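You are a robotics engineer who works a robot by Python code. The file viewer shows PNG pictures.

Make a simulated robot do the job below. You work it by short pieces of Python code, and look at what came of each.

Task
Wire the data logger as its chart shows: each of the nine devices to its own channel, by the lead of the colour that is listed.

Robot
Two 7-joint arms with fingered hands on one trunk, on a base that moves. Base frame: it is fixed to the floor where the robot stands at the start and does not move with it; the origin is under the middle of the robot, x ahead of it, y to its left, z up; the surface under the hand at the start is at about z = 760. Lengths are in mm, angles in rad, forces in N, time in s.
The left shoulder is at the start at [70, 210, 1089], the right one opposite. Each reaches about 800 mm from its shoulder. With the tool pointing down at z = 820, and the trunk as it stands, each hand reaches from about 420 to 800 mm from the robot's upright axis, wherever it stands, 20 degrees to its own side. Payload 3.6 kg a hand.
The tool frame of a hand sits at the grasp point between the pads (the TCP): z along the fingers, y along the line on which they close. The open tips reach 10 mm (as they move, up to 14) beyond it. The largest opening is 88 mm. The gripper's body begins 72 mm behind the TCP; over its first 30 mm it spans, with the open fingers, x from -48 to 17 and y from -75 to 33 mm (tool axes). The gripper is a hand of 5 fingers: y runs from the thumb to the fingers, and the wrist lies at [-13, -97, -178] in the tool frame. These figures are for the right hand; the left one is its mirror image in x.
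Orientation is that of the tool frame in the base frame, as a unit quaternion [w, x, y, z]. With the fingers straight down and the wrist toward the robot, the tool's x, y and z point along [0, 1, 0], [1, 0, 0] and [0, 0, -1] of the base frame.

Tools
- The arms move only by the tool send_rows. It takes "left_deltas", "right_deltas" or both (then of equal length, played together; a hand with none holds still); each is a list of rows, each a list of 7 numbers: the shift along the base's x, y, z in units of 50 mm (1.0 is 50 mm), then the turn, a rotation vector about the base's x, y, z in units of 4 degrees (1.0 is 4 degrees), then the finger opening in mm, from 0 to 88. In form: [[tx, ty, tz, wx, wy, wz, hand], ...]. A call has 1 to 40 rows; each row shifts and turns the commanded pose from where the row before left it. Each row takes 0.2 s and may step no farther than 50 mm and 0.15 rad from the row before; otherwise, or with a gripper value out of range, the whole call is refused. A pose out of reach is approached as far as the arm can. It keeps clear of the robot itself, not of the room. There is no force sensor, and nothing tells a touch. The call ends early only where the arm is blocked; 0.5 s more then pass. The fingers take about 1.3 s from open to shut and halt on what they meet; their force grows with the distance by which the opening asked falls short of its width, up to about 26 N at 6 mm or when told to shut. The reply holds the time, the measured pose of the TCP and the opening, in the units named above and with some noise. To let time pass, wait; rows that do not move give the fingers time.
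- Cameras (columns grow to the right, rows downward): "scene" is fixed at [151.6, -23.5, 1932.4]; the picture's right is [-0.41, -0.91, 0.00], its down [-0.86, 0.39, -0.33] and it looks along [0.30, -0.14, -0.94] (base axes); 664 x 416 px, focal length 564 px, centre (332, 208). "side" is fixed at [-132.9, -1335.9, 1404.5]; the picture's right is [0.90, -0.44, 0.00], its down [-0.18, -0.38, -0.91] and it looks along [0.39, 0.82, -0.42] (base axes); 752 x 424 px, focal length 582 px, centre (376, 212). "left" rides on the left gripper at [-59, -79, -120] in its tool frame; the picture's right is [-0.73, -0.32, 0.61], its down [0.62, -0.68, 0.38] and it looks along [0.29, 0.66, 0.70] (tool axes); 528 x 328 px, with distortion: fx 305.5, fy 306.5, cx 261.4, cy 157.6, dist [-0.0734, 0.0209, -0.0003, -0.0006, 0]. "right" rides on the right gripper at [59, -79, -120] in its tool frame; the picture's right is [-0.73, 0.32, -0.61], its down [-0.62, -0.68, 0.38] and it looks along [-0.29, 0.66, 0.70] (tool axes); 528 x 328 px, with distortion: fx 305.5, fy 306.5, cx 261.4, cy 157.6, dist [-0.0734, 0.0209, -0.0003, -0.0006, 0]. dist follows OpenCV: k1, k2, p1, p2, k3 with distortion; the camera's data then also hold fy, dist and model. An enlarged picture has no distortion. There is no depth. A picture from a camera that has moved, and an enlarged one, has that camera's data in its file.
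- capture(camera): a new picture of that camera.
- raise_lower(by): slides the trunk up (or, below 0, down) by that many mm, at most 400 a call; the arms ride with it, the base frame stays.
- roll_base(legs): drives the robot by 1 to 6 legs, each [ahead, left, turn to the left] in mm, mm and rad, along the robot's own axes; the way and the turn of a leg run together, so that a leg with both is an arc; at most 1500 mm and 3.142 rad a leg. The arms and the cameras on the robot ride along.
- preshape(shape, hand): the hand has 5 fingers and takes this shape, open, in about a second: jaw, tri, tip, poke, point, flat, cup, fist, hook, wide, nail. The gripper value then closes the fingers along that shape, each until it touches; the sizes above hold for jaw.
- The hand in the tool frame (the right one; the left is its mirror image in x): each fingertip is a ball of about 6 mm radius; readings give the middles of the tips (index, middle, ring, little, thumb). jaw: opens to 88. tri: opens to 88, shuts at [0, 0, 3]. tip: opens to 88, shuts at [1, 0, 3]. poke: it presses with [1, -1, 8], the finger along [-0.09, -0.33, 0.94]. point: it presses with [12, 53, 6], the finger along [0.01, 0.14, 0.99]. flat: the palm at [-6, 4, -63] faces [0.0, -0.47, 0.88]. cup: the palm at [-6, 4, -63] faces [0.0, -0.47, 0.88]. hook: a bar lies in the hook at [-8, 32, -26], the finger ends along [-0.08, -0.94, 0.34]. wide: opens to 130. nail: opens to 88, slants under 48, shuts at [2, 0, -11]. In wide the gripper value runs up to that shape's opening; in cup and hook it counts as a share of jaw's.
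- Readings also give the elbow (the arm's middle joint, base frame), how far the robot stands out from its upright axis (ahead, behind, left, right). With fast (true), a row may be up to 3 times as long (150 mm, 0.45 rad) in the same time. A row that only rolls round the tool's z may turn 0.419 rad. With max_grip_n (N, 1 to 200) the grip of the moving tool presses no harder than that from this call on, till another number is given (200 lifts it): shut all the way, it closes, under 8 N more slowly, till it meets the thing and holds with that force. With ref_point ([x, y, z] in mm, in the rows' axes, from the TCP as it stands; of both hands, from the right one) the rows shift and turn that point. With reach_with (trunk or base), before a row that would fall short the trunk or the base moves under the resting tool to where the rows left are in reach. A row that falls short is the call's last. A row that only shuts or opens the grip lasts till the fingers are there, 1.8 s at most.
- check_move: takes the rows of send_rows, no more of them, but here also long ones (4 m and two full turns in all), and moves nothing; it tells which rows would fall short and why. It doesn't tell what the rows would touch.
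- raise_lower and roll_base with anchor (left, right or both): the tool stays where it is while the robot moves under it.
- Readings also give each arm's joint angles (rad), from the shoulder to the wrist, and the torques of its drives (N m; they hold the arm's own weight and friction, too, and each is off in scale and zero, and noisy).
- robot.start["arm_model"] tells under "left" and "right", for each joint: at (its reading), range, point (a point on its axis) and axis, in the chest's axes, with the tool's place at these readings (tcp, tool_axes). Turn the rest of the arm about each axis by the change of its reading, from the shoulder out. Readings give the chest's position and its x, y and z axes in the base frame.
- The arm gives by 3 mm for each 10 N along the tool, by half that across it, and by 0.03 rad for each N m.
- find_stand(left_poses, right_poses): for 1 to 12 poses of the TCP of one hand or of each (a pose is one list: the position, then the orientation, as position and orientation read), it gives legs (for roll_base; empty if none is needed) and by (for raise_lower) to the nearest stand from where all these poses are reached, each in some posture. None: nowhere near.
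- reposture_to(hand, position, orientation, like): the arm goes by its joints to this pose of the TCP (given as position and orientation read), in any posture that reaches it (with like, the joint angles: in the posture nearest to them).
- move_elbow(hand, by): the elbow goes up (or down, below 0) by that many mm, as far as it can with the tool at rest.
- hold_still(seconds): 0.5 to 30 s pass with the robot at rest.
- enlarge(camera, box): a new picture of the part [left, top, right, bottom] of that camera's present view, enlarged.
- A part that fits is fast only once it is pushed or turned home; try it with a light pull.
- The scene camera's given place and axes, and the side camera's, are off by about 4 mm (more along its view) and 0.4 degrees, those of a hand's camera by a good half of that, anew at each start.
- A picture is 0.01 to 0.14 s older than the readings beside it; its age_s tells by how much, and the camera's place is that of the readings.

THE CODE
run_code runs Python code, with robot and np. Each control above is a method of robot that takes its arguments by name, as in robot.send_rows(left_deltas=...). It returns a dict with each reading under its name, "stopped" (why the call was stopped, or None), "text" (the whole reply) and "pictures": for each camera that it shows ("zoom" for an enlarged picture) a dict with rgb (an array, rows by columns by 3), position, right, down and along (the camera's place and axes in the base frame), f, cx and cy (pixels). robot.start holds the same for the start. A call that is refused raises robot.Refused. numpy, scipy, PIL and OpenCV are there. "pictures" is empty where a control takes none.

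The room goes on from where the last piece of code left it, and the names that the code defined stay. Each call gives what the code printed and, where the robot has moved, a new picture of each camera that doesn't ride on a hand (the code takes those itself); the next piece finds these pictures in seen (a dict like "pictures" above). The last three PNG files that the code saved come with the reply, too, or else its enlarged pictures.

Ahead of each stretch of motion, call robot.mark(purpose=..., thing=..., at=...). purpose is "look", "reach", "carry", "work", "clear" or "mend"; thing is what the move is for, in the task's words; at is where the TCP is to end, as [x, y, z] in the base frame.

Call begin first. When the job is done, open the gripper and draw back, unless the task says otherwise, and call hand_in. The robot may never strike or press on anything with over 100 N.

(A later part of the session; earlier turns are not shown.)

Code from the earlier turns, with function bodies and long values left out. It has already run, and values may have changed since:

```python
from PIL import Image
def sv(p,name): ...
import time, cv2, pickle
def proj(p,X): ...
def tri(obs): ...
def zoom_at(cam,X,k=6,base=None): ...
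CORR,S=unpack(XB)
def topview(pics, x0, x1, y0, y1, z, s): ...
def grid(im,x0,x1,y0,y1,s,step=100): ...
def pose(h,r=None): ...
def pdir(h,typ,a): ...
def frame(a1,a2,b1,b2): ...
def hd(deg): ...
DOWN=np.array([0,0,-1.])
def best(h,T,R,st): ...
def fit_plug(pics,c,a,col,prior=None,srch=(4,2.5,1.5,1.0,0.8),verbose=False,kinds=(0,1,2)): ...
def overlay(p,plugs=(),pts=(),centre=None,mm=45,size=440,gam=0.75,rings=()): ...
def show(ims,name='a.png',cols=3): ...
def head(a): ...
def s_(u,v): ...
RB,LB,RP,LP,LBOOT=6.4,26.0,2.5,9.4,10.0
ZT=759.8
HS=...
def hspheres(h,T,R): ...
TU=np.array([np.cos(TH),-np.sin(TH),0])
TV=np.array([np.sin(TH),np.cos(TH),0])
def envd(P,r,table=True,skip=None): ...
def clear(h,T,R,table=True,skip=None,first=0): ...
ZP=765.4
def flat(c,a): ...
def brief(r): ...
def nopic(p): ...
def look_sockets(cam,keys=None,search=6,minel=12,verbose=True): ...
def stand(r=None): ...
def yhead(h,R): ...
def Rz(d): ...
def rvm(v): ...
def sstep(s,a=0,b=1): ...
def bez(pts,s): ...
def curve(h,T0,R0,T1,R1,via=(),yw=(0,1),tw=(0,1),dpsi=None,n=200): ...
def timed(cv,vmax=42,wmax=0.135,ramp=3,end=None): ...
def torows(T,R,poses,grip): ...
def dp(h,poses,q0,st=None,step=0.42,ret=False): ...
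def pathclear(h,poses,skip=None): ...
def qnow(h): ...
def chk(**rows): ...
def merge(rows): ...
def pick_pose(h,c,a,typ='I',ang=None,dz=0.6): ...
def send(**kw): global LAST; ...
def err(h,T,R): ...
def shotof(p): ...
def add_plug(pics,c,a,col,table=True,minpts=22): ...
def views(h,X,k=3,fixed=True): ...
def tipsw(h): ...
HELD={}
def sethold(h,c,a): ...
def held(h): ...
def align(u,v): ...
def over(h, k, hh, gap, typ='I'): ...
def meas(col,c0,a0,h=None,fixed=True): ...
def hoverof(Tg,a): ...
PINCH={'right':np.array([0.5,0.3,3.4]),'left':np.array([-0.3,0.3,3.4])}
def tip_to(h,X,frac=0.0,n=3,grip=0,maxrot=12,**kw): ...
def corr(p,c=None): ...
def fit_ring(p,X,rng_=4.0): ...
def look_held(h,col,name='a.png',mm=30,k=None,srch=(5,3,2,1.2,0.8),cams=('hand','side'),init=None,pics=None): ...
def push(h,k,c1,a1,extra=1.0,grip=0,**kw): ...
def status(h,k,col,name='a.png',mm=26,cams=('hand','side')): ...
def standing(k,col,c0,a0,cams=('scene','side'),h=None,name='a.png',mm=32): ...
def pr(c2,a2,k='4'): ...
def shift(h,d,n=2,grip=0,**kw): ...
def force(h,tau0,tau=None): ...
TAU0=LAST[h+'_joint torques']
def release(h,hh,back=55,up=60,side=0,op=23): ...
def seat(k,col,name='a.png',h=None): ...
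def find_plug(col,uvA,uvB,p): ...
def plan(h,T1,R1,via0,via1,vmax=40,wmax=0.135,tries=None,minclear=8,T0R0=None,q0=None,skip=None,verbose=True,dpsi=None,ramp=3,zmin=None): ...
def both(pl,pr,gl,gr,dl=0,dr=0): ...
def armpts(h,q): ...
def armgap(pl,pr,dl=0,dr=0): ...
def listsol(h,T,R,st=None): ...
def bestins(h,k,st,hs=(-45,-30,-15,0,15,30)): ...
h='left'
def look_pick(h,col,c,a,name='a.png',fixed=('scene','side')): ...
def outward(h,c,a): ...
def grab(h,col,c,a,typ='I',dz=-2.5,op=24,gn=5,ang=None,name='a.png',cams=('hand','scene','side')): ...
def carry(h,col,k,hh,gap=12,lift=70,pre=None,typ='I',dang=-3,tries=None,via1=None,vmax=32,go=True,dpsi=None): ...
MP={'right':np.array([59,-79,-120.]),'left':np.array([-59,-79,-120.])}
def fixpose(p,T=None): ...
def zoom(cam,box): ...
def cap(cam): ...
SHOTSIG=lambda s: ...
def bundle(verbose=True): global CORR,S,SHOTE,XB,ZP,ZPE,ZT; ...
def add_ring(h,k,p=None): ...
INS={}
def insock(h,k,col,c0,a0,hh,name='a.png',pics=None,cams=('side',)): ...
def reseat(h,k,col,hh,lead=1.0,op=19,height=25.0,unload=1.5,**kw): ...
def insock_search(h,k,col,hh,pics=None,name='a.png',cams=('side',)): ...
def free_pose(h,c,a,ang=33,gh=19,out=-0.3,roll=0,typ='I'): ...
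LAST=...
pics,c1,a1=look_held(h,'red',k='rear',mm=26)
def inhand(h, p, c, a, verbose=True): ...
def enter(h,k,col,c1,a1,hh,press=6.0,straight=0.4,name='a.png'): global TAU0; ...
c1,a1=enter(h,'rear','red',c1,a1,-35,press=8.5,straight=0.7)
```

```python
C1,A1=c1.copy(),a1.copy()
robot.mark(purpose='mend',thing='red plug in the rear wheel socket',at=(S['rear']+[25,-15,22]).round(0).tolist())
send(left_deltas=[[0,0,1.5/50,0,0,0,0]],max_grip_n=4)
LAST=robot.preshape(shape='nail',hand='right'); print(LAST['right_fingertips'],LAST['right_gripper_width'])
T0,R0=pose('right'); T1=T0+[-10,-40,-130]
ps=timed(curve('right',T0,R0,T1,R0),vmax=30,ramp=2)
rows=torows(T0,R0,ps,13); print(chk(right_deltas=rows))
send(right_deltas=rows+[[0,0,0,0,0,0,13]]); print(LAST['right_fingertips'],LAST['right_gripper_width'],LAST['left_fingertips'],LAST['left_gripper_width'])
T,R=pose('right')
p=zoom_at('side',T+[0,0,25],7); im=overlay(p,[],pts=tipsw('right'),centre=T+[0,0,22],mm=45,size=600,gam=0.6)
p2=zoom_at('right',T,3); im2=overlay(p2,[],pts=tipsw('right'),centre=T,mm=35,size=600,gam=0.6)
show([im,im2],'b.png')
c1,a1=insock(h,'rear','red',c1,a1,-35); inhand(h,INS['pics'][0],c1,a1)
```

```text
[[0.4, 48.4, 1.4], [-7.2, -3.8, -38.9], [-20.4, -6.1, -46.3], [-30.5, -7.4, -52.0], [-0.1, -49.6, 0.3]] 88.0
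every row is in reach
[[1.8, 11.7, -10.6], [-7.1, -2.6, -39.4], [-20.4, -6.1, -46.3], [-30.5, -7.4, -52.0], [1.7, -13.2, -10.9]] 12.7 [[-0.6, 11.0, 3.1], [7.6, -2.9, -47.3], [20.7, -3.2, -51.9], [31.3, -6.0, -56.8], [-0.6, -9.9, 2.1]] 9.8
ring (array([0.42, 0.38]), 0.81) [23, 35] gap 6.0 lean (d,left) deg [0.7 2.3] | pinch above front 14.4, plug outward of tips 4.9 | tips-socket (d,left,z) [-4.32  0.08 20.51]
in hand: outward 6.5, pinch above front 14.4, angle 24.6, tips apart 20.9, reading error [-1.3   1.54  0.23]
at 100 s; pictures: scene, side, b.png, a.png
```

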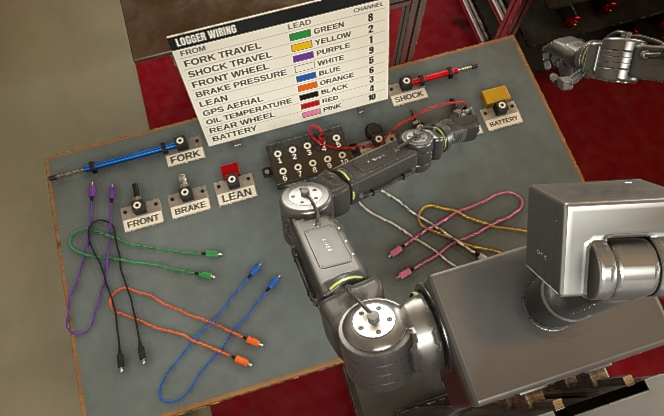

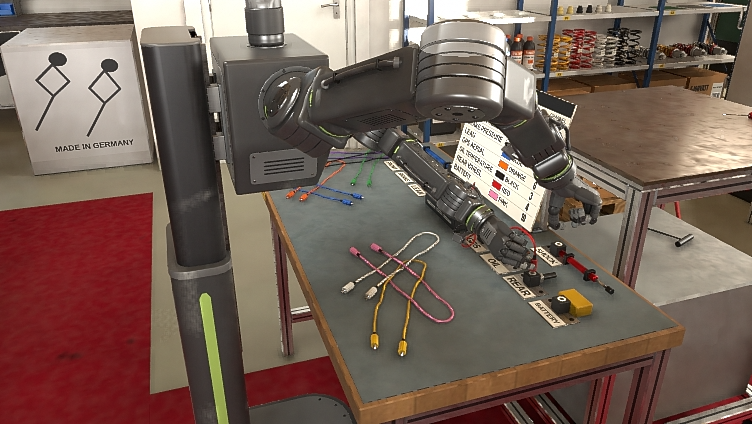

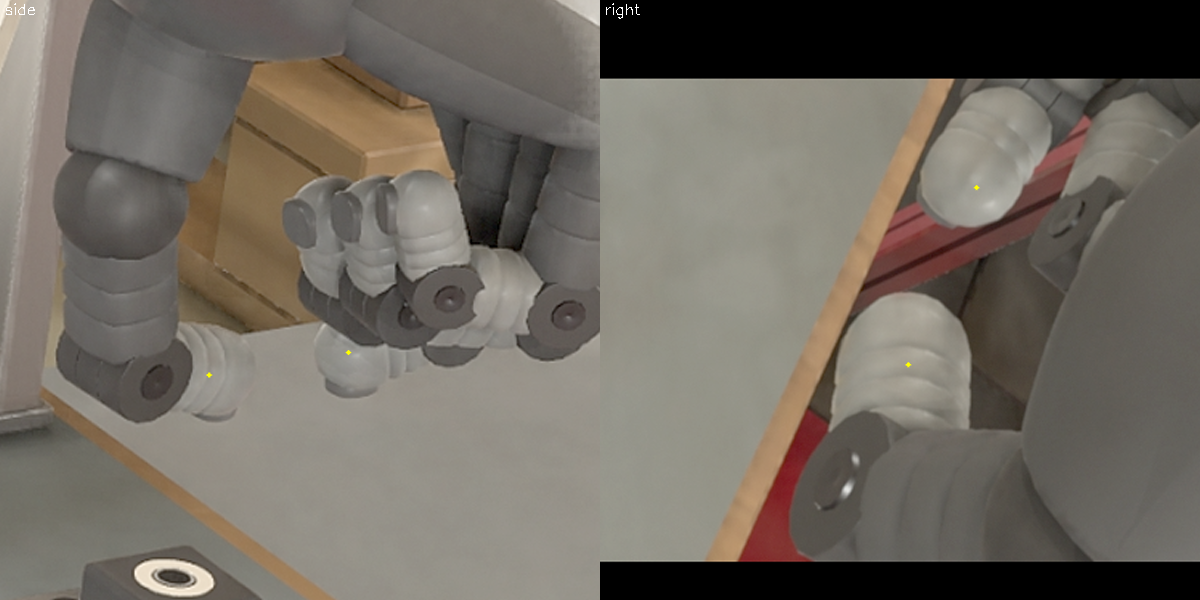

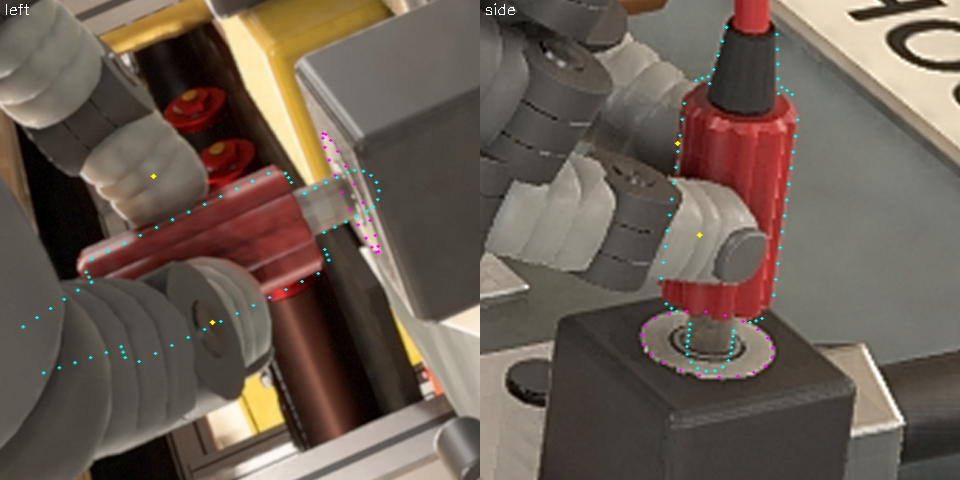

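```python
def tableview(p,X,z,half=30,s=8):
    u=(np.arange(2*half*s)+0.5)/s-half; P=X[None,None]*[1,1,0]+[0,0,z]-u[:,None,None]*TU-u[None,:,None]*TV
    uv=proj(corr(p),P).astype(np.float32); im=cv2.remap(((p['rgb']/255.)**0.6*255).astype(np.uint8),uv[...,0],uv[...,1],cv2.INTER_CUBIC)
    for i in range(-half,half+1,5):
        for j in range(-half,half+1,5): cv2.circle(im,((j+half)*s,(i+half)*s),1+(i==0 and j==0),(0,255,255),-1)
    return im
ims=[tableview(zoom_at('scene',S[k],8),S[k],S[k][2]) for k in ('batt','brake')]+[tableview(zoom_at('side',S['batt'],8),S['batt'],S['batt'][2])]
show(ims)
p=zoom_at('side',S['batt']+[0,0,-12],9); q=corr(p); pts=[]
for z in (0,-24,-26,-28): pts+=[S['batt']+TU*u+TV*v+[0,0,z] for u,v in ((-12,-12),(12,-12),(-12,12))]
show([overlay(p,[],pts=pts,centre=S['batt']+[0,0,-12],mm=40,size=800)],'b.png')
```

```text
at 100 s; pictures: a.png, b.png
```

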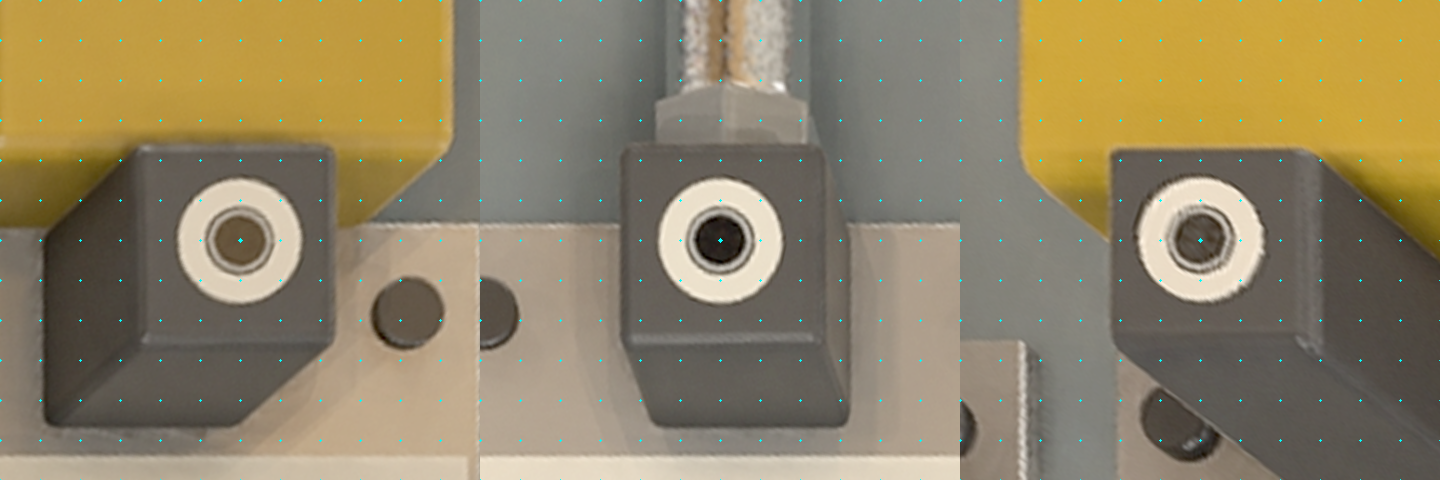

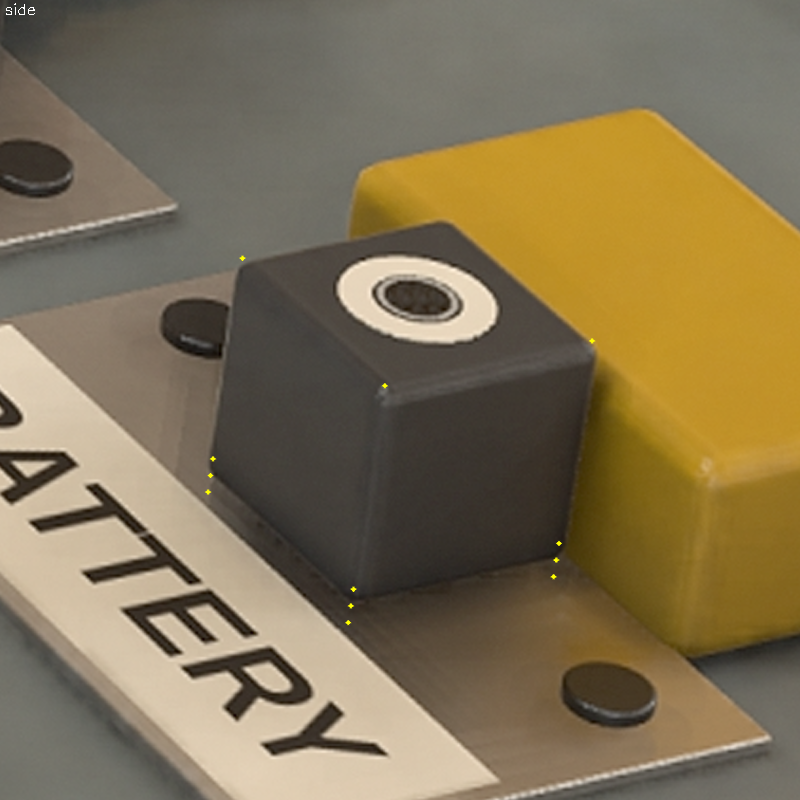

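```python
T,R=pose(h); cc=T+R@np.array([-62,-87,-128.])
ims=[]
for cam in ('side','scene'):
    p=zoom_at(cam,cc,7); ims.append(overlay(p,[],pts=[cc,T+R@MP[h],cc-[0,0,22],np.r_[cc[:2],ZT]],centre=cc,mm=55,size=560,gam=0.6))
show(ims); print(cc,clear(h,T+[-14,20,-22],R))
```

```text
[ 533.42 -392.49  807.52] (3.4, 'table', 36)
at 100 s; pictures: a.png
```

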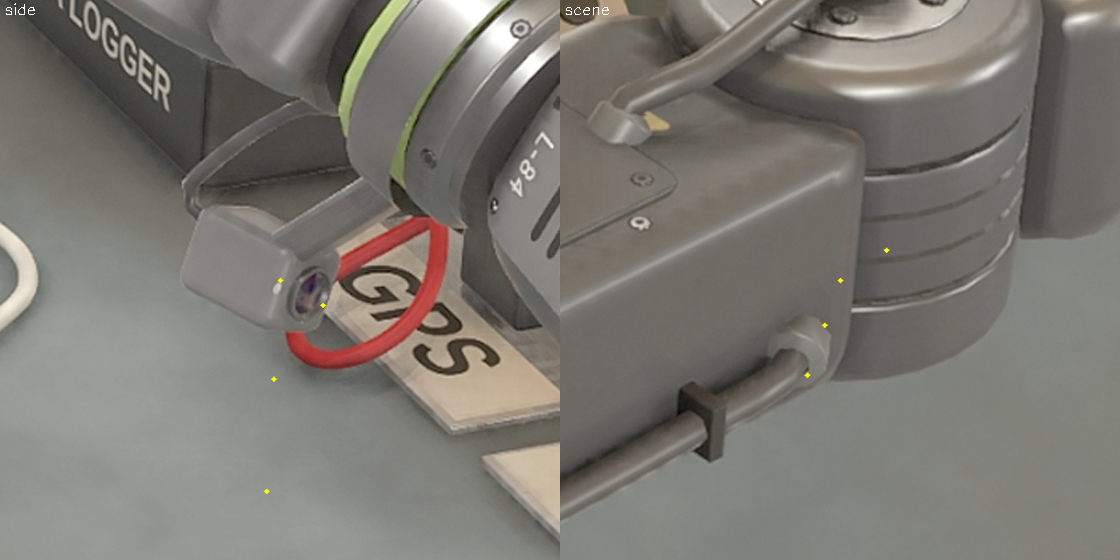

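```python
HS[36]=(63,-89,-131,17)
def corner(k): return S[k]-12*TU+12*TV
def spline(pts,R,vmax=14,ramp=2,end=2.5):
    from scipy.interpolate import PchipInterpolator
    pts=np.array(pts,float); L=np.r_[0,np.cumsum(np.linalg.norm(np.diff(pts,axis=0),axis=1))]; f=PchipInterpolator(L,pts)
    return timed([(f(s),R) for s in np.linspace(0,L[-1],150)],vmax=vmax,ramp=ramp,end=end)
def look_corner(h,col,K,hh,init,name='a.png',ringk=None):
    c,a=init; pics=[zoom_at(h,c,3),zoom_at('side',c)]
    # the hand picture gives the plug in the tool frame, the side picture places it in the room
    T,R=pose(h); f=np.array(LAST[h+'_fingertips']); m=T+R@((f[0]+f[4])/2); y=R[:,1]
    def pr(c2,a2):
        G=c2-a2*((c2-m)@a2); return [((G-m)@y)/0.5,(a2@y)/0.25,(a2-a)@R[:,0]/0.15,(a2-a)@R[:,2]/0.15]
    ch,ah,i1=fit_plug(pics[:1],c,a,col,prior=pr,srch=(5,3,2,1.2,0.8))
    v=c-pics[1]['position']; v/=np.linalg.norm(v)
    cs,as_,i2=fit_plug(pics[1:],ch,ah,col,prior=lambda c2,a2:[((c2-ch)@v)/0.3,((a2-ah)@v)/0.02],srch=(5,3,2,1.2,0.8))
    ch,ah,i1=fit_plug(pics[:1],ch,as_,col,prior=lambda c2,a2:pr(c2,a2)[:1]+[(a2-as_)@np.cross(v,as_)/0.01],srch=(2,1.2,0.8))
    ct,at,out,_=inhand(h,pics[0],ch,ah); HELD[h]=(ct,at); d=hd(hh); l=np.cross([0,0,1],d); P=cs+as_*((K[2]-2-cs[2])/as_[2])-K
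    print(i1,i2,'reading error',cs-ch,'| axis - corner (d,left) %.1f %.1f'%(P@d,P@l),'tip z %.1f'%((cs+as_*(LB/2+LP))[2]-K[2]),'lean',np.degrees([-as_@d,-as_@l]).round(1))
    show([overlay(pics[0],[(ch,ah)],pts=tipsw(h)+[K],mm=30,size=500),overlay(pics[1],[(cs,as_)],pts=tipsw(h)+[K],mm=30,size=500)],name)
    return cs,as_,out,P
K=corner('rear'); T0,R0=pose(h); tip=c1+a1*(LB/2+LP); sethold(h,c1,a1)
P=K-hd(-35)*9.5; D=np.r_[(P-tip)[:2],S['rear'][2]-24.3-tip[2]]
ps=spline([T0,T0+[0,0,7],T0+np.r_[D[:2]*0.35,10],T0+np.r_[D[:2]*0.85,6],T0+np.r_[D[:2]*1.05,-5],T0+D],R0,vmax=11)
print(len(ps),D); send(left_deltas=torows(T0,R0,ps,0)); err(h,T0+D,R0)
cs,as_,out,P=look_corner(h,'red',K,-35,(c1+D,a1))
```

```text
in hand: centre [0.2  0.09 7.2 ] dir [-0.91  0.03  0.42] angle 24.6, y 1.8
8 [-18.41  18.99 -20.95]
left t=101.9 pos err [ 0.81 -2.39  1.05] rot err deg [ 0.01 -0.17 -0.1 ] open 6.7 q [ 0.91  0.25 -1.64  1.41 -0.13 -0.1  -0.18] m=0.65 chest z 1166.6
in hand: outward 7.2, pinch above front 15.2, angle 24.3, tips apart 20.8, reading error [-0.08  0.16  0.  ]
[28] [50] reading error [-2.01  2.9   1.46] | axis - corner (d,left) -7.6 0.7 tip z -23.3 lean [0.5 3.7]
at 102 s; pictures: scene, side, a.png
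```

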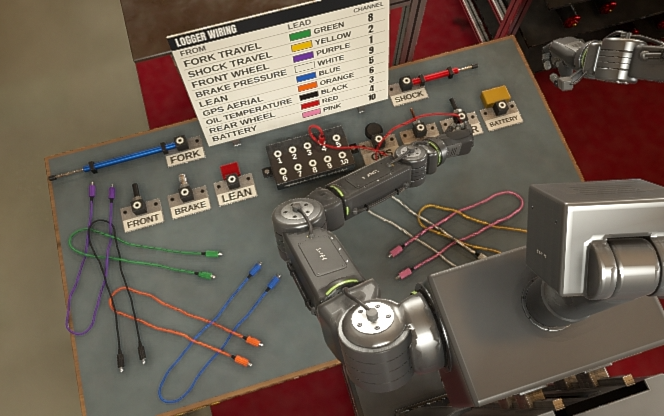

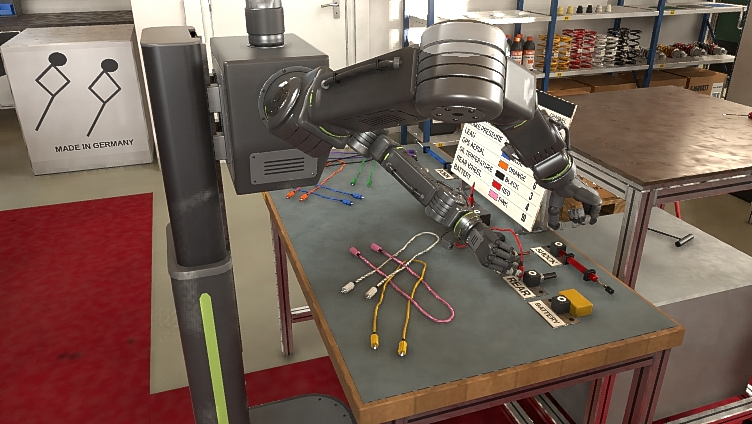

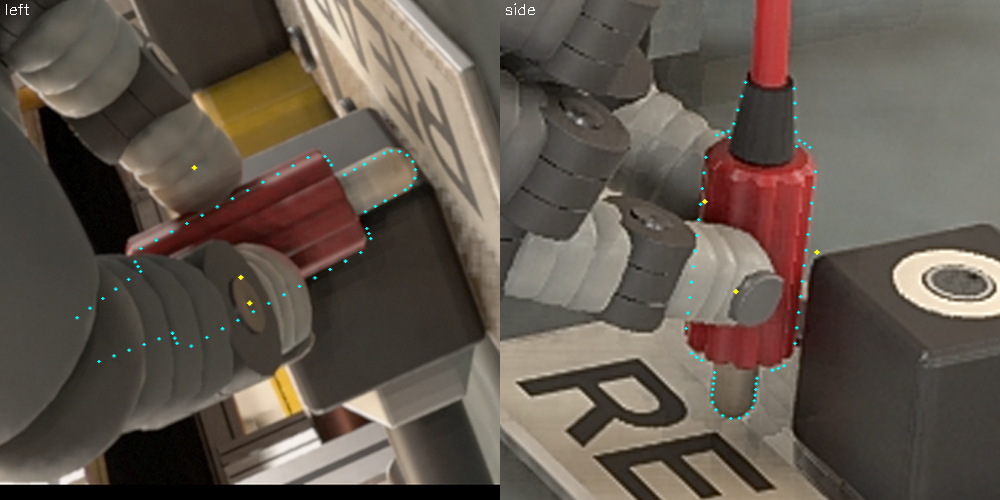

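```python
TAU0=LAST[h+'_joint torques']; T0,R0=pose(h); d=hd(-35)
ds=[d*0.5+[0,0,-1.8],d*3+[0,0,-2],d*6+[0,0,-2],d*8.5+[0,0,-2]]
send(left_deltas=torows(T0,R0,[(T0+x,R0) for x in ds],0),max_grip_n=3); err(h,T0+ds[-1],R0); print('F',force(h,TAU0),LAST[h+'_fingertips'][0],LAST[h+'_fingertips'][4])
cs,as_,out,P=look_corner(h,'red',K,-35,(cs+d*1.2+[0,0,-2],as_))
```

```text
left t=103.0 pos err [-4.86  5.58  1.3 ] rot err deg [ 0.06 -0.09 -0.36] open 7.1 q [ 0.92  0.23 -1.64  1.38 -0.13 -0.07 -0.18] m=0.63 chest z 1166.3
F [ 9.38 -6.15 -0.36] [0.1, 11.5, 3.7] [-1.2, -10.5, 1.9]
in hand: outward 5.2, pinch above front 15.3, angle 24.8, tips apart 22.1, reading error [-0.21  0.45 -0.  ]
[30] [47] reading error [-1.72  1.16 -0.61] | axis - corner (d,left) -7.6 0.8 tip z -25.7 lean [0.2 4.1]
at 103 s; pictures: scene, side, a.png
```

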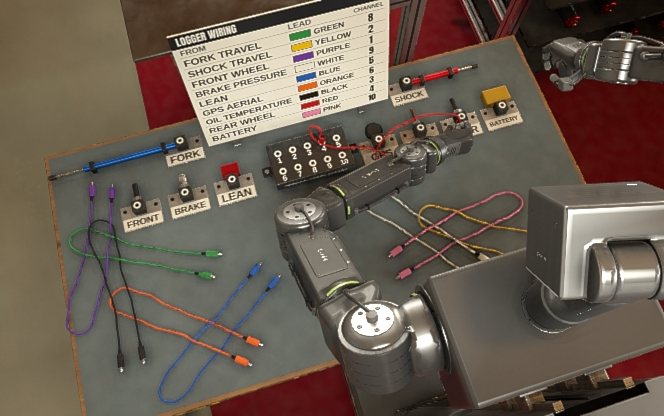

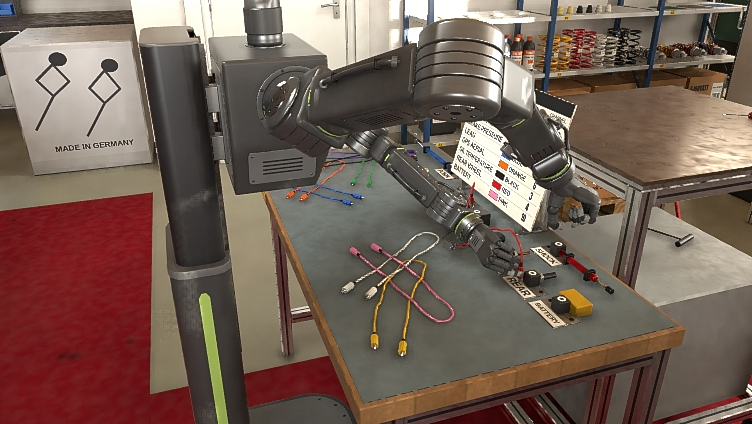

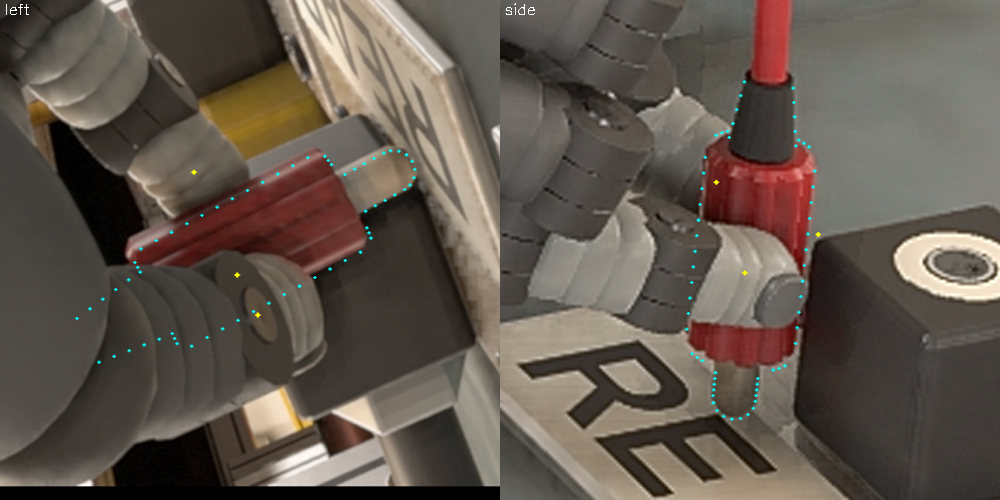

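```python
send(left_deltas=[[0,0,0,0,0,0,14]]); print('F',force(h,TAU0),LAST[h+'_fingertips'][0],LAST[h+'_fingertips'][4],LAST[h+'_gripper_width'],LAST['time'])
cs,as_,out,P=look_corner(h,'red',K,-35,(cs,as_))
```

```text
F [-0.39  0.47 -0.26] [-0.4, 15.1, 4.2] [-1.1, -14.1, 1.5] 13.3 105.0
in hand: outward -7.3, pinch above front 16.9, angle 21.2, tips apart 29.3, reading error [ 0.01 -0.02 -0.  ]
[9] [11] reading error [-0.78 -0.3  -2.31] | axis - corner (d,left) -11.5 0.2 tip z -30.2 lean [3.6 7. ]
at 105 s; pictures: scene, side, a.png
```

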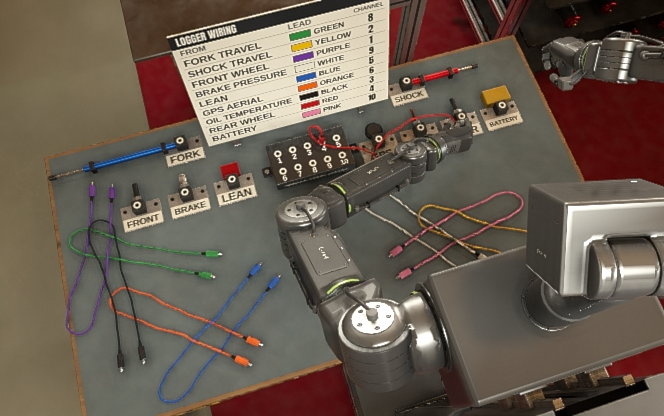

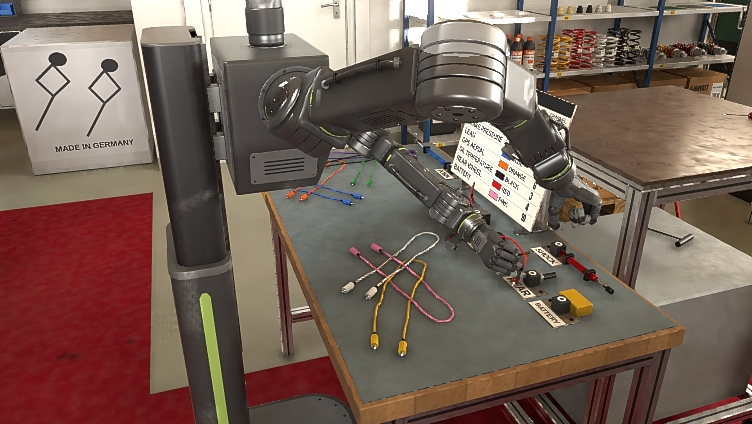

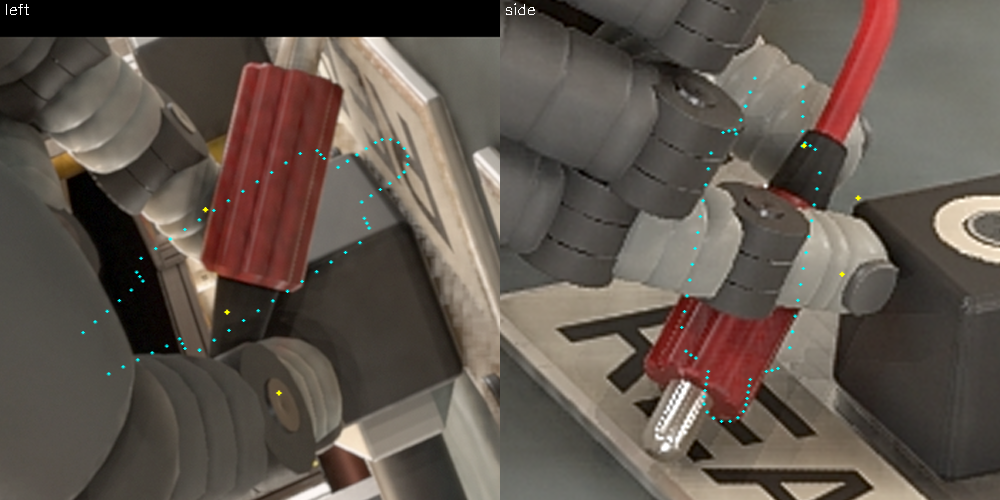

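```python
T0,R0=pose(h); d=hd(-35)
ps=spline([T0,T0-d*12+[0,0,2],T0-d*26+[0,0,10],T0-d*36+[0,0,40],T0-d*38+[0,0,70]],R0,vmax=16)
send(left_deltas=torows(T0,R0,ps,24)); HELD.pop(h,None); LAST=robot.hold_still(seconds=0.5)
X=S['rear']+[-40,30,-15]
pa=zoom_at('side',X,4); pb=zoom_at('scene',X,4); pc=cap(h); sv(pa,'a.png'); sv(pb,'b.png'); sv(pc,'c.png'); print(LAST['time'])
```

```text
107.7
at 108 s; pictures: scene, side, a.png, b.png, c.png
```

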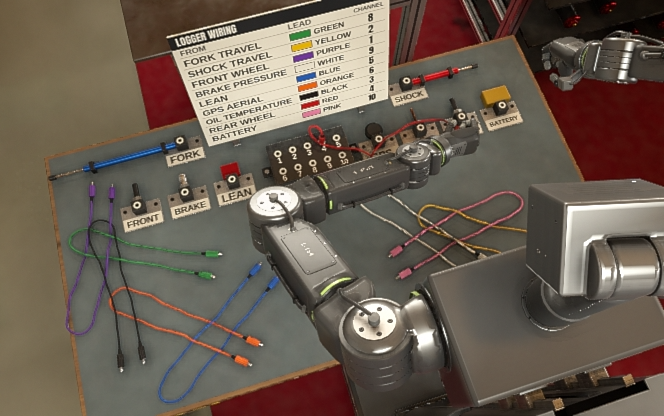

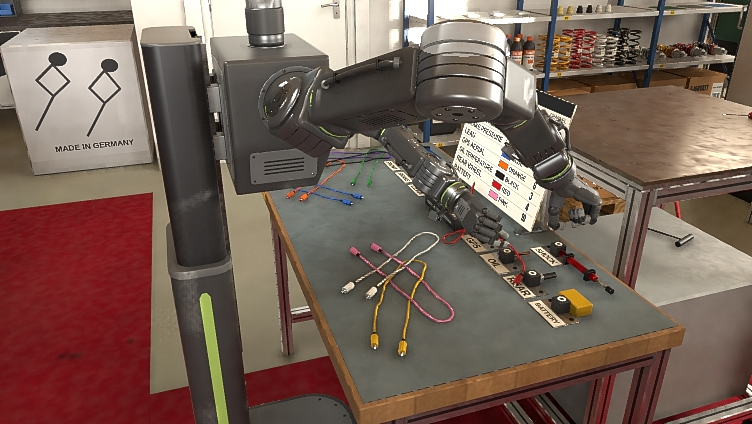

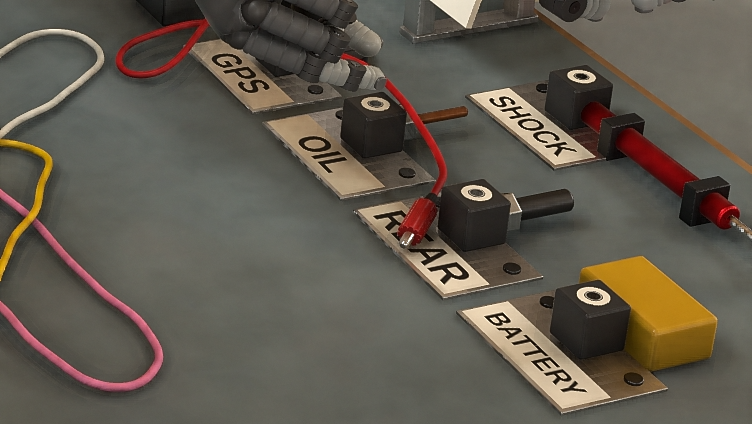

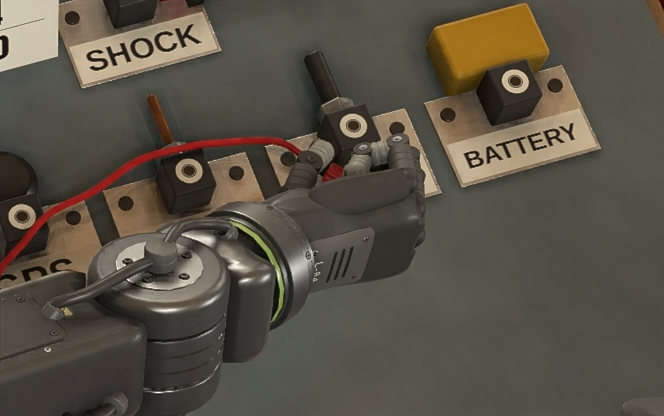

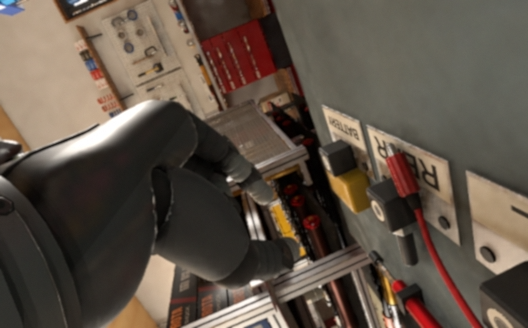

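```python
X0,e=tri([(corr(pa),(419,219)),(corr(pc),(402,175))]); X1,e1=tri([(corr(pa),(438,188)),(corr(pc),(417,212))]); a0=(X0-X1)/np.linalg.norm(X0-X1); print(X0,e,X1,e1,a0)
pics=[zoom_at(h,X0,4),zoom_at('side',X0),zoom_at('scene',X0)]
c,a,info=fit_plug(pics[:2],X0,a0,'red',srch=(5,3,2,1.2,0.8)); print(c,a,head(a),info,'rel. socket (u,v,z)',(c-S['rear'])@np.c_[TU,TV,[0,0,1]])
show([overlay(p,[(c,a)],mm=45) for p in pics]); CP,AP=c,a
for gh in (10,13,16):
    T,R=free_pose(h,CP,AP,ang=34,gh=gh,out=1.0); P,r=hspheres(h,T,R); print(gh,clear(h,T,R,table=False),best(h,T,R,stand()),((P[[0,7]]-S['rear'])@np.c_[TU,TV,[0,0,1]]).round(1).tolist())
```

```text
[ 579.89 -536.17  770.41] [0.7622393631186398, 0.7622393631184782] [ 600.98 -523.31  775.05] [2.1539348807615974, 2.1539348807617156] [-0.84 -0.51 -0.18]
[ 579.2  -535.95  769.61] [-0.84 -0.53 -0.11] -147.7928809049079 [50, 44] rel. socket (u,v,z) [-26.31  10.71 -18.06]
10 (-7.0, 'dev', 2) 0.4142114822535175 [[-21.3, -1.0, -16.7], [-36.8, 19.3, -17.2]]
13 (-7.0, 'dev', 2) 0.4148298002185507 [[-19.0, 0.9, -16.4], [-34.5, 21.2, -16.9]]
16 (-7.0, 'dev', 2) 0.4153521751453871 [[-16.7, 2.8, -16.1], [-32.2, 23.1, -16.5]]
at 108 s; pictures: a.png
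```

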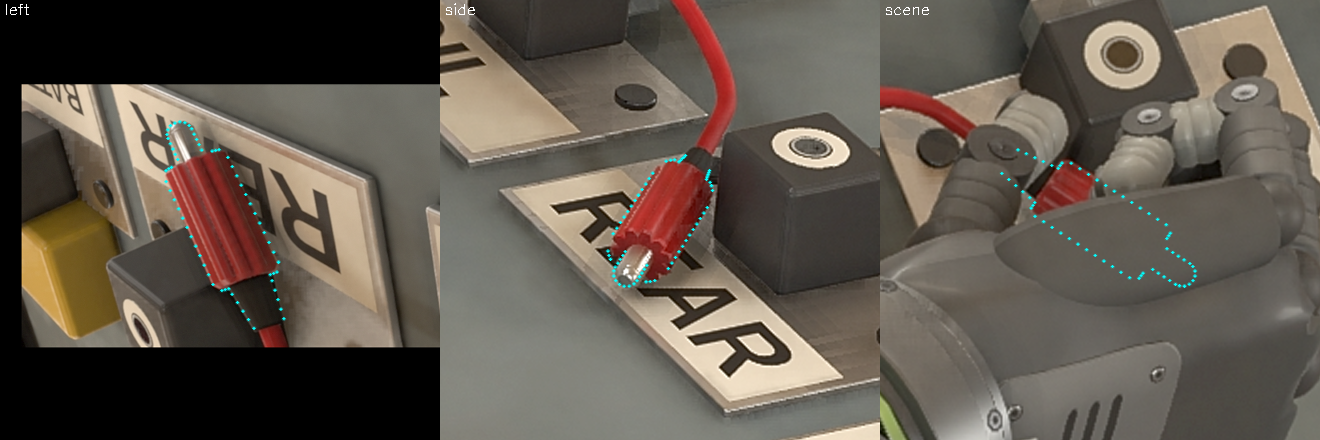

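```python
def clear_open(h,T,R,op=22,table=False):
    P,r=hspheres(h,T,R); e=(op-12.5)/2; P[:7]+=np.outer([1,.9,.8,.65,.5,.25,0],R[:,1])*e; P[7:13]-=np.outer([1,.9,.8,.6,.4,.2],R[:,1])*e
    d=envd(P,r,table); k=min(d,key=lambda k:d[k].min()); return round(float(d[k].min()),1),k,int(d[k].argmin())
for ang in (-8,0,6):
    for gh in (6,8,10):
        T,R=free_pose(h,CP,AP,ang=ang,gh=gh,out=1.0); print(ang,gh,clear_open(h,T,R),round(best(h,T,R,stand()),2))
M1=[zoom_at('scene',X,3) for X in ([470,-380,762],[430,-580,762])]
bx=(300,660,-720,-200); Image.fromarray(grid(topview(M1,*bx,ZT+2,2),*bx,2,50)).save('a.png')
Image.fromarray(grid(topview([zoom_at('side',[420,-520,762],3)],*bx,ZT+2,2),*bx,2,50)).save('b.png')
```

```text
-8 6 (1.4, 'dev', 2) 0.33
-8 8 (-0.6, 'dev', 2) 0.33
-8 10 (-2.5, 'dev', 2) 0.34
0 6 (-0.4, 'dev', 2) 0.37
0 8 (-2.3, 'dev', 2) 0.37
0 10 (-4.2, 'dev', 2) 0.37
6 6 (-1.7, 'dev', 2) 0.39
6 8 (-3.6, 'dev', 2) 0.39
6 10 (-5.3, 'dev', 2) 0.39
at 108 s; pictures: a.png, b.png
```

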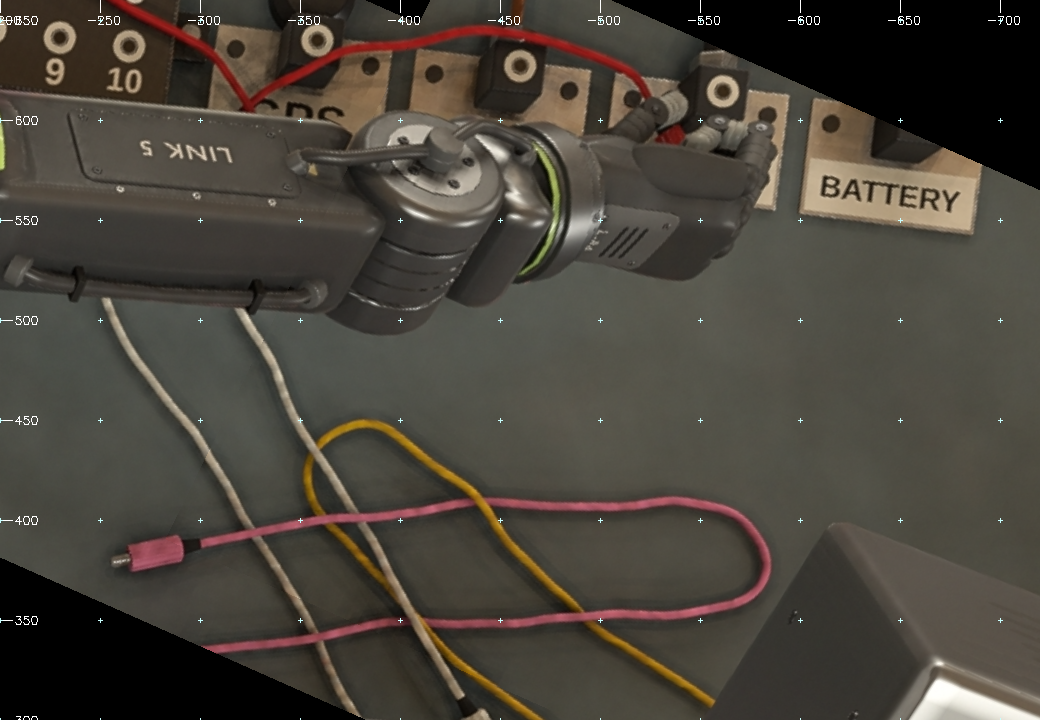

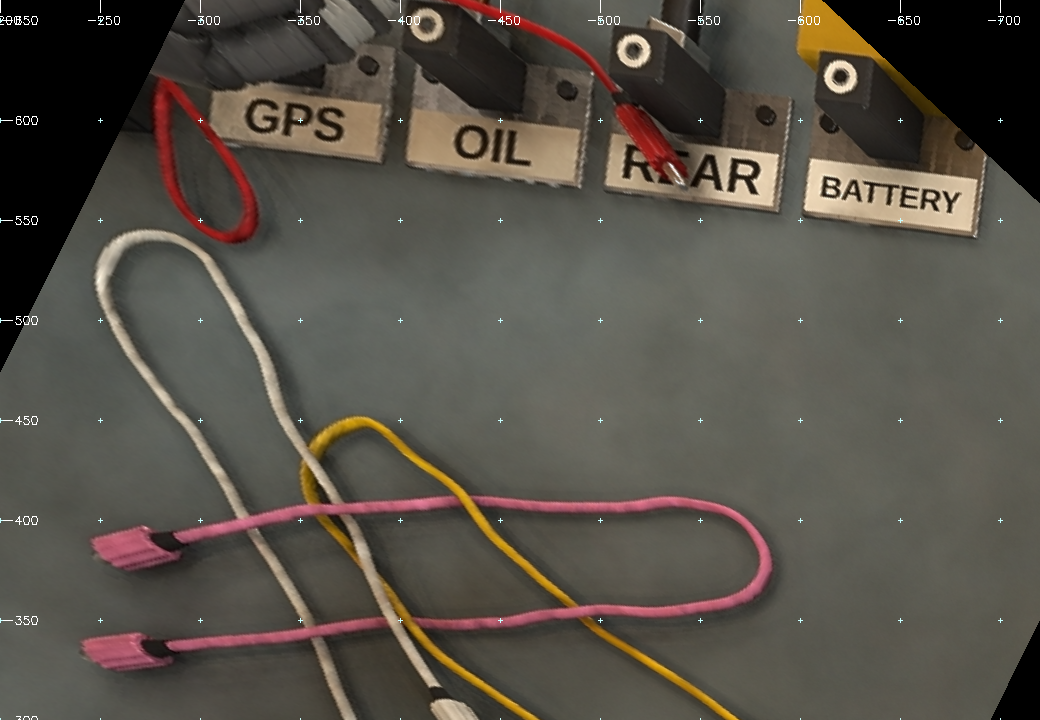

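```python
AP2=Rz(-7)@AP
def pose1():
    G=CP+AP*(LB/2-7.5); p,d=pdir(h,'I',-4); dw=DOWN-(DOWN@AP2)*AP2; dw/=np.linalg.norm(dw); R=frame(p,d,AP2,dw); return G-R@PINCH[h],R
Tg,Rg=pose1(); print(clear_open(h,Tg+[0,0,1],Rg,20),best(h,Tg,Rg,stand()))
Th=Tg+[-4,0,36]
ps=plan(h,Th,Rg,np.array([-5,-10,10]),np.array([0,0,25]),tries=[(0,0,0)],vmax=30)
rows=torows(*pose(h),ps,20); s=chk(left_deltas=rows); print(s)
if s=='every row is in reach':
    robot.mark(purpose='mend',thing='second plug of the red lead',at=Tg.round(0).tolist())
    send(left_deltas=rows); err(h,Th,Rg); print(LAST[h+'_fingertips'][0],LAST[h+'_fingertips'][4])
    pics=[zoom_at(h,CP,3),zoom_at('scene',CP),zoom_at('side',CP)]
    print(add_ring(h,'rear'),add_ring(h,'batt'))
    show([overlay(p,[(CP,AP)],pts=tipsw(h),mm=50) for p in pics])
```

```text
(2.2, 'dev', 2) 0.37071767981822085
left rows 14 dp (0.39, 0.94) clear (22.6, 'dev', 0, 11) (0, 0, 0) (0, 1)
every row is in reach
left t=110.8 pos err [-0.27 -0.28  1.39] rot err deg [0.19 0.34 0.22] open 18.1 q [ 1.03 -0.01 -1.47  1.36  0.62 -1.    0.4 ] m=0.39 chest z 1166.3
[-0.7, 16.5, 4.2] [-0.5, -16.1, 3.3]
(array([ 0.74, -0.46]), 0.97) (array([ 0.78, -0.46]), 0.99)
at 111 s; pictures: scene, side, a.png
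```

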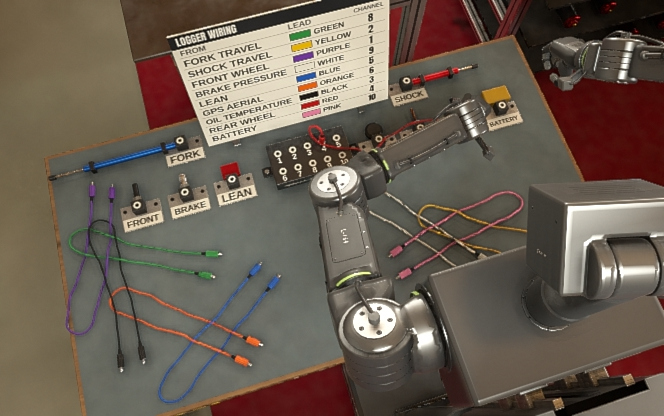

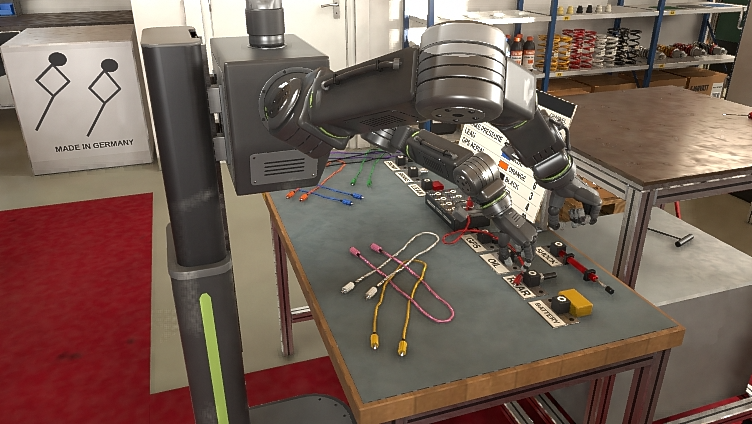

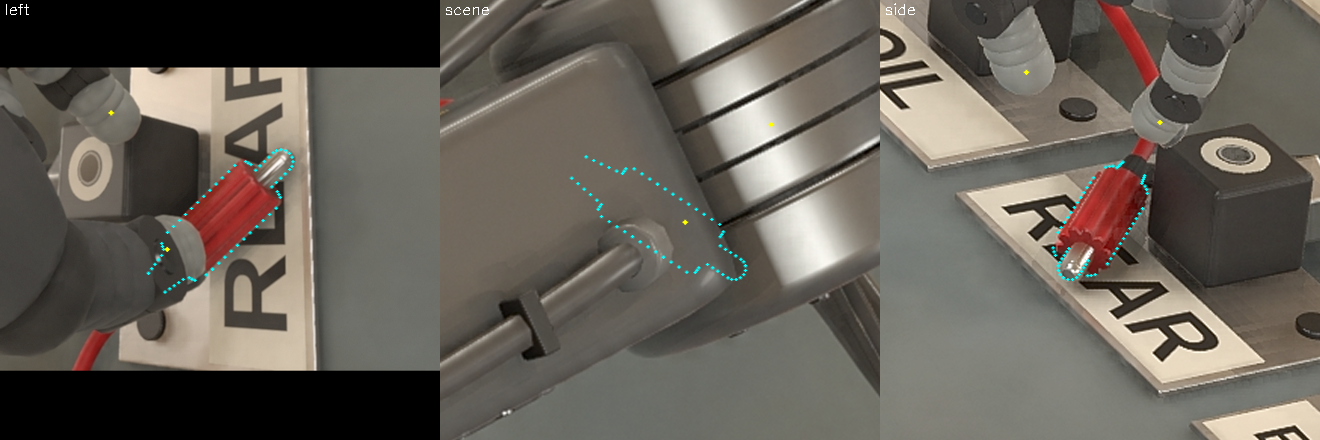

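```python
T0,R0=pose(h); ph=pics[0]; fit_ring(ph,S['rear']); dh=ph['dpos']; print('dh',dh)
Tg2=Tg-dh+[0,0,-1.8]
ps=timed(curve(h,T0,R0,Tg2,Rg,via=[Tg2+[-2,0,16]]),vmax=14,ramp=2,end=3.5); tau0=LAST[h+'_joint torques']
send(left_deltas=torows(T0,R0,ps,20)); err(h,Tg2,Rg); print('F',force(h,tau0),[t[2] for t in tipsw(h)])
send(left_deltas=[[0,0,0,0,0,0,0],[0,0,0.8/50,0,0,0,0],[0,0,0.8/50,0,0,0,0]],max_grip_n=4); print(LAST[h+'_fingertips'][0],LAST[h+'_fingertips'][4],LAST['time'])
pics,c1,a1=look_held(h,'red',init=(CP,AP),cams=('hand','side'),name='b.png'); inhand(h,pics[0],c1,a1)
```

```text
dh [0.66 0.39 0.41]
left t=112.5 pos err [-1.41 -0.39  2.5 ] rot err deg [-0.16 -0.21  0.17] open 18.2 q [ 0.97 -0.03 -1.5   1.26  0.57 -0.91  0.39] m=0.37 chest z 1165.1
F [-0.6  -1.11 -7.13] [np.float64(768.934421922297), np.float64(770.1204008032049)]
[-1.2, 9.3, 5.0] [0.4, -11.6, 3.0] 113.7
fit [23, 34] moved [ 0.92  1.76 -0.33] tilt 86.5 deg
in hand: centre [ 6.21 -1.56  5.31] dir [-0.99  0.07 -0.12] angle -6.8, y 4.3
in hand: outward 0.4, pinch above front 6.4, angle -6.8, tips apart 21.1, reading error [ 0.13 -0.04 -0.12]
at 114 s; pictures: scene, side, b.png
```

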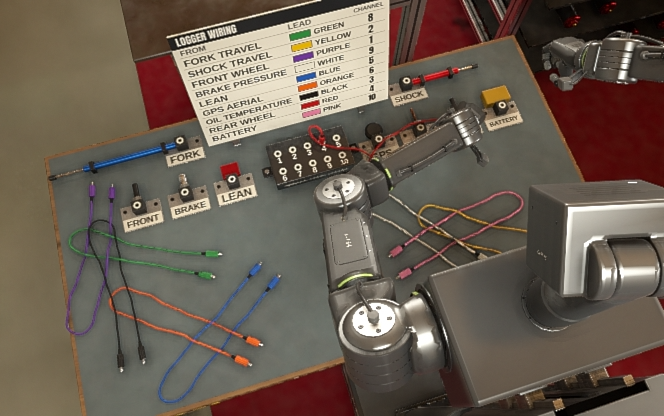

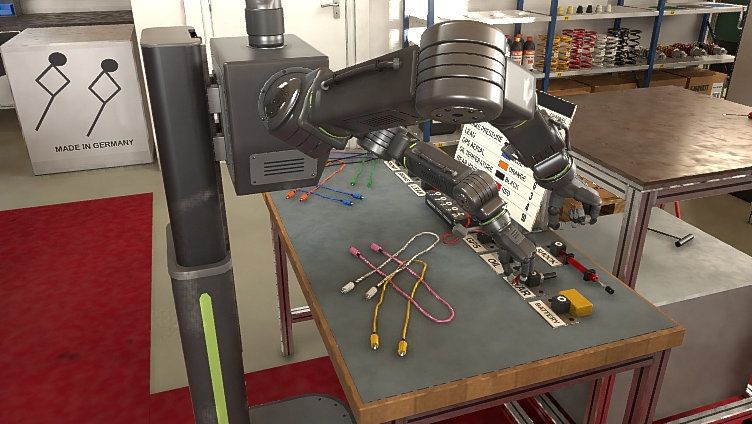

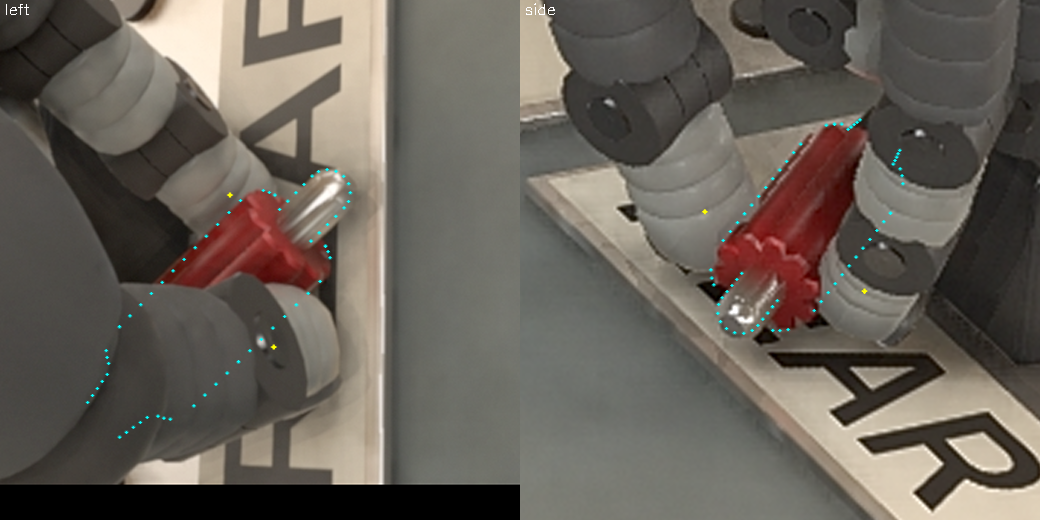

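```python
XC=np.array([407.5,-515,ZT+2]); HC=-104
def lay_pose(h,XC,hc,up,s=19,pitch=8):
    T0,R0=pose(h); at=HELD[h][1]; a_w=np.cos(np.radians(pitch))*hd(hc)+np.sin(np.radians(pitch))*DOWN; y=np.cross([0,0,1],hd(hc)); y*=np.sign(y@Rz(hc-head(R0@at))@R0[:,1])
    yt=np.array([0,1.,0])-at*at[1]; yt/=np.linalg.norm(yt); R=frame(at,yt,a_w,y)
    return XC+[0,0,8.4+up]-R@(HELD[h][0]-at*(s-LB/2)),R
Tl,Rl=lay_pose(h,XC,HC,12); print(best(h,Tl,Rl,stand()),best(h,*pick_pose(h,np.r_[XC[:2],ZP],hd(HC)),stand()))
ps=plan(h,Tl,Rl,np.array([-12,0,45]),np.array([20,0,35]),tries=[(0,0,0)],vmax=28)
rows=torows(*pose(h),ps,0); s=chk(left_deltas=rows); print(s)
if s=='every row is in reach':
    send(left_deltas=rows); err(h,Tl,Rl); print(LAST[h+'_fingertips'][0],LAST[h+'_fingertips'][4])
    pics,c1,a1=look_held(h,'red',cams=('hand','scene','side'),mm=45); inhand(h,pics[0],c1,a1); print(c1,a1,head(a1))
```

```text
-1 0.3445131036362721
no path
Traceback (most recent call last):
  File "code87", line 9, in <module>
    rows=torows(*pose(h),ps,0); s=chk(left_deltas=rows); print(s)
  File "code20", line 34, in torows
    rows=[]; g=np.broadcast_to(grip,(len(poses),))
                                     ~~~^^^^^^^
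TypeError: object of type 'NoneType' has no len()
at 114 s; pictures: none, as the robot has not moved
```

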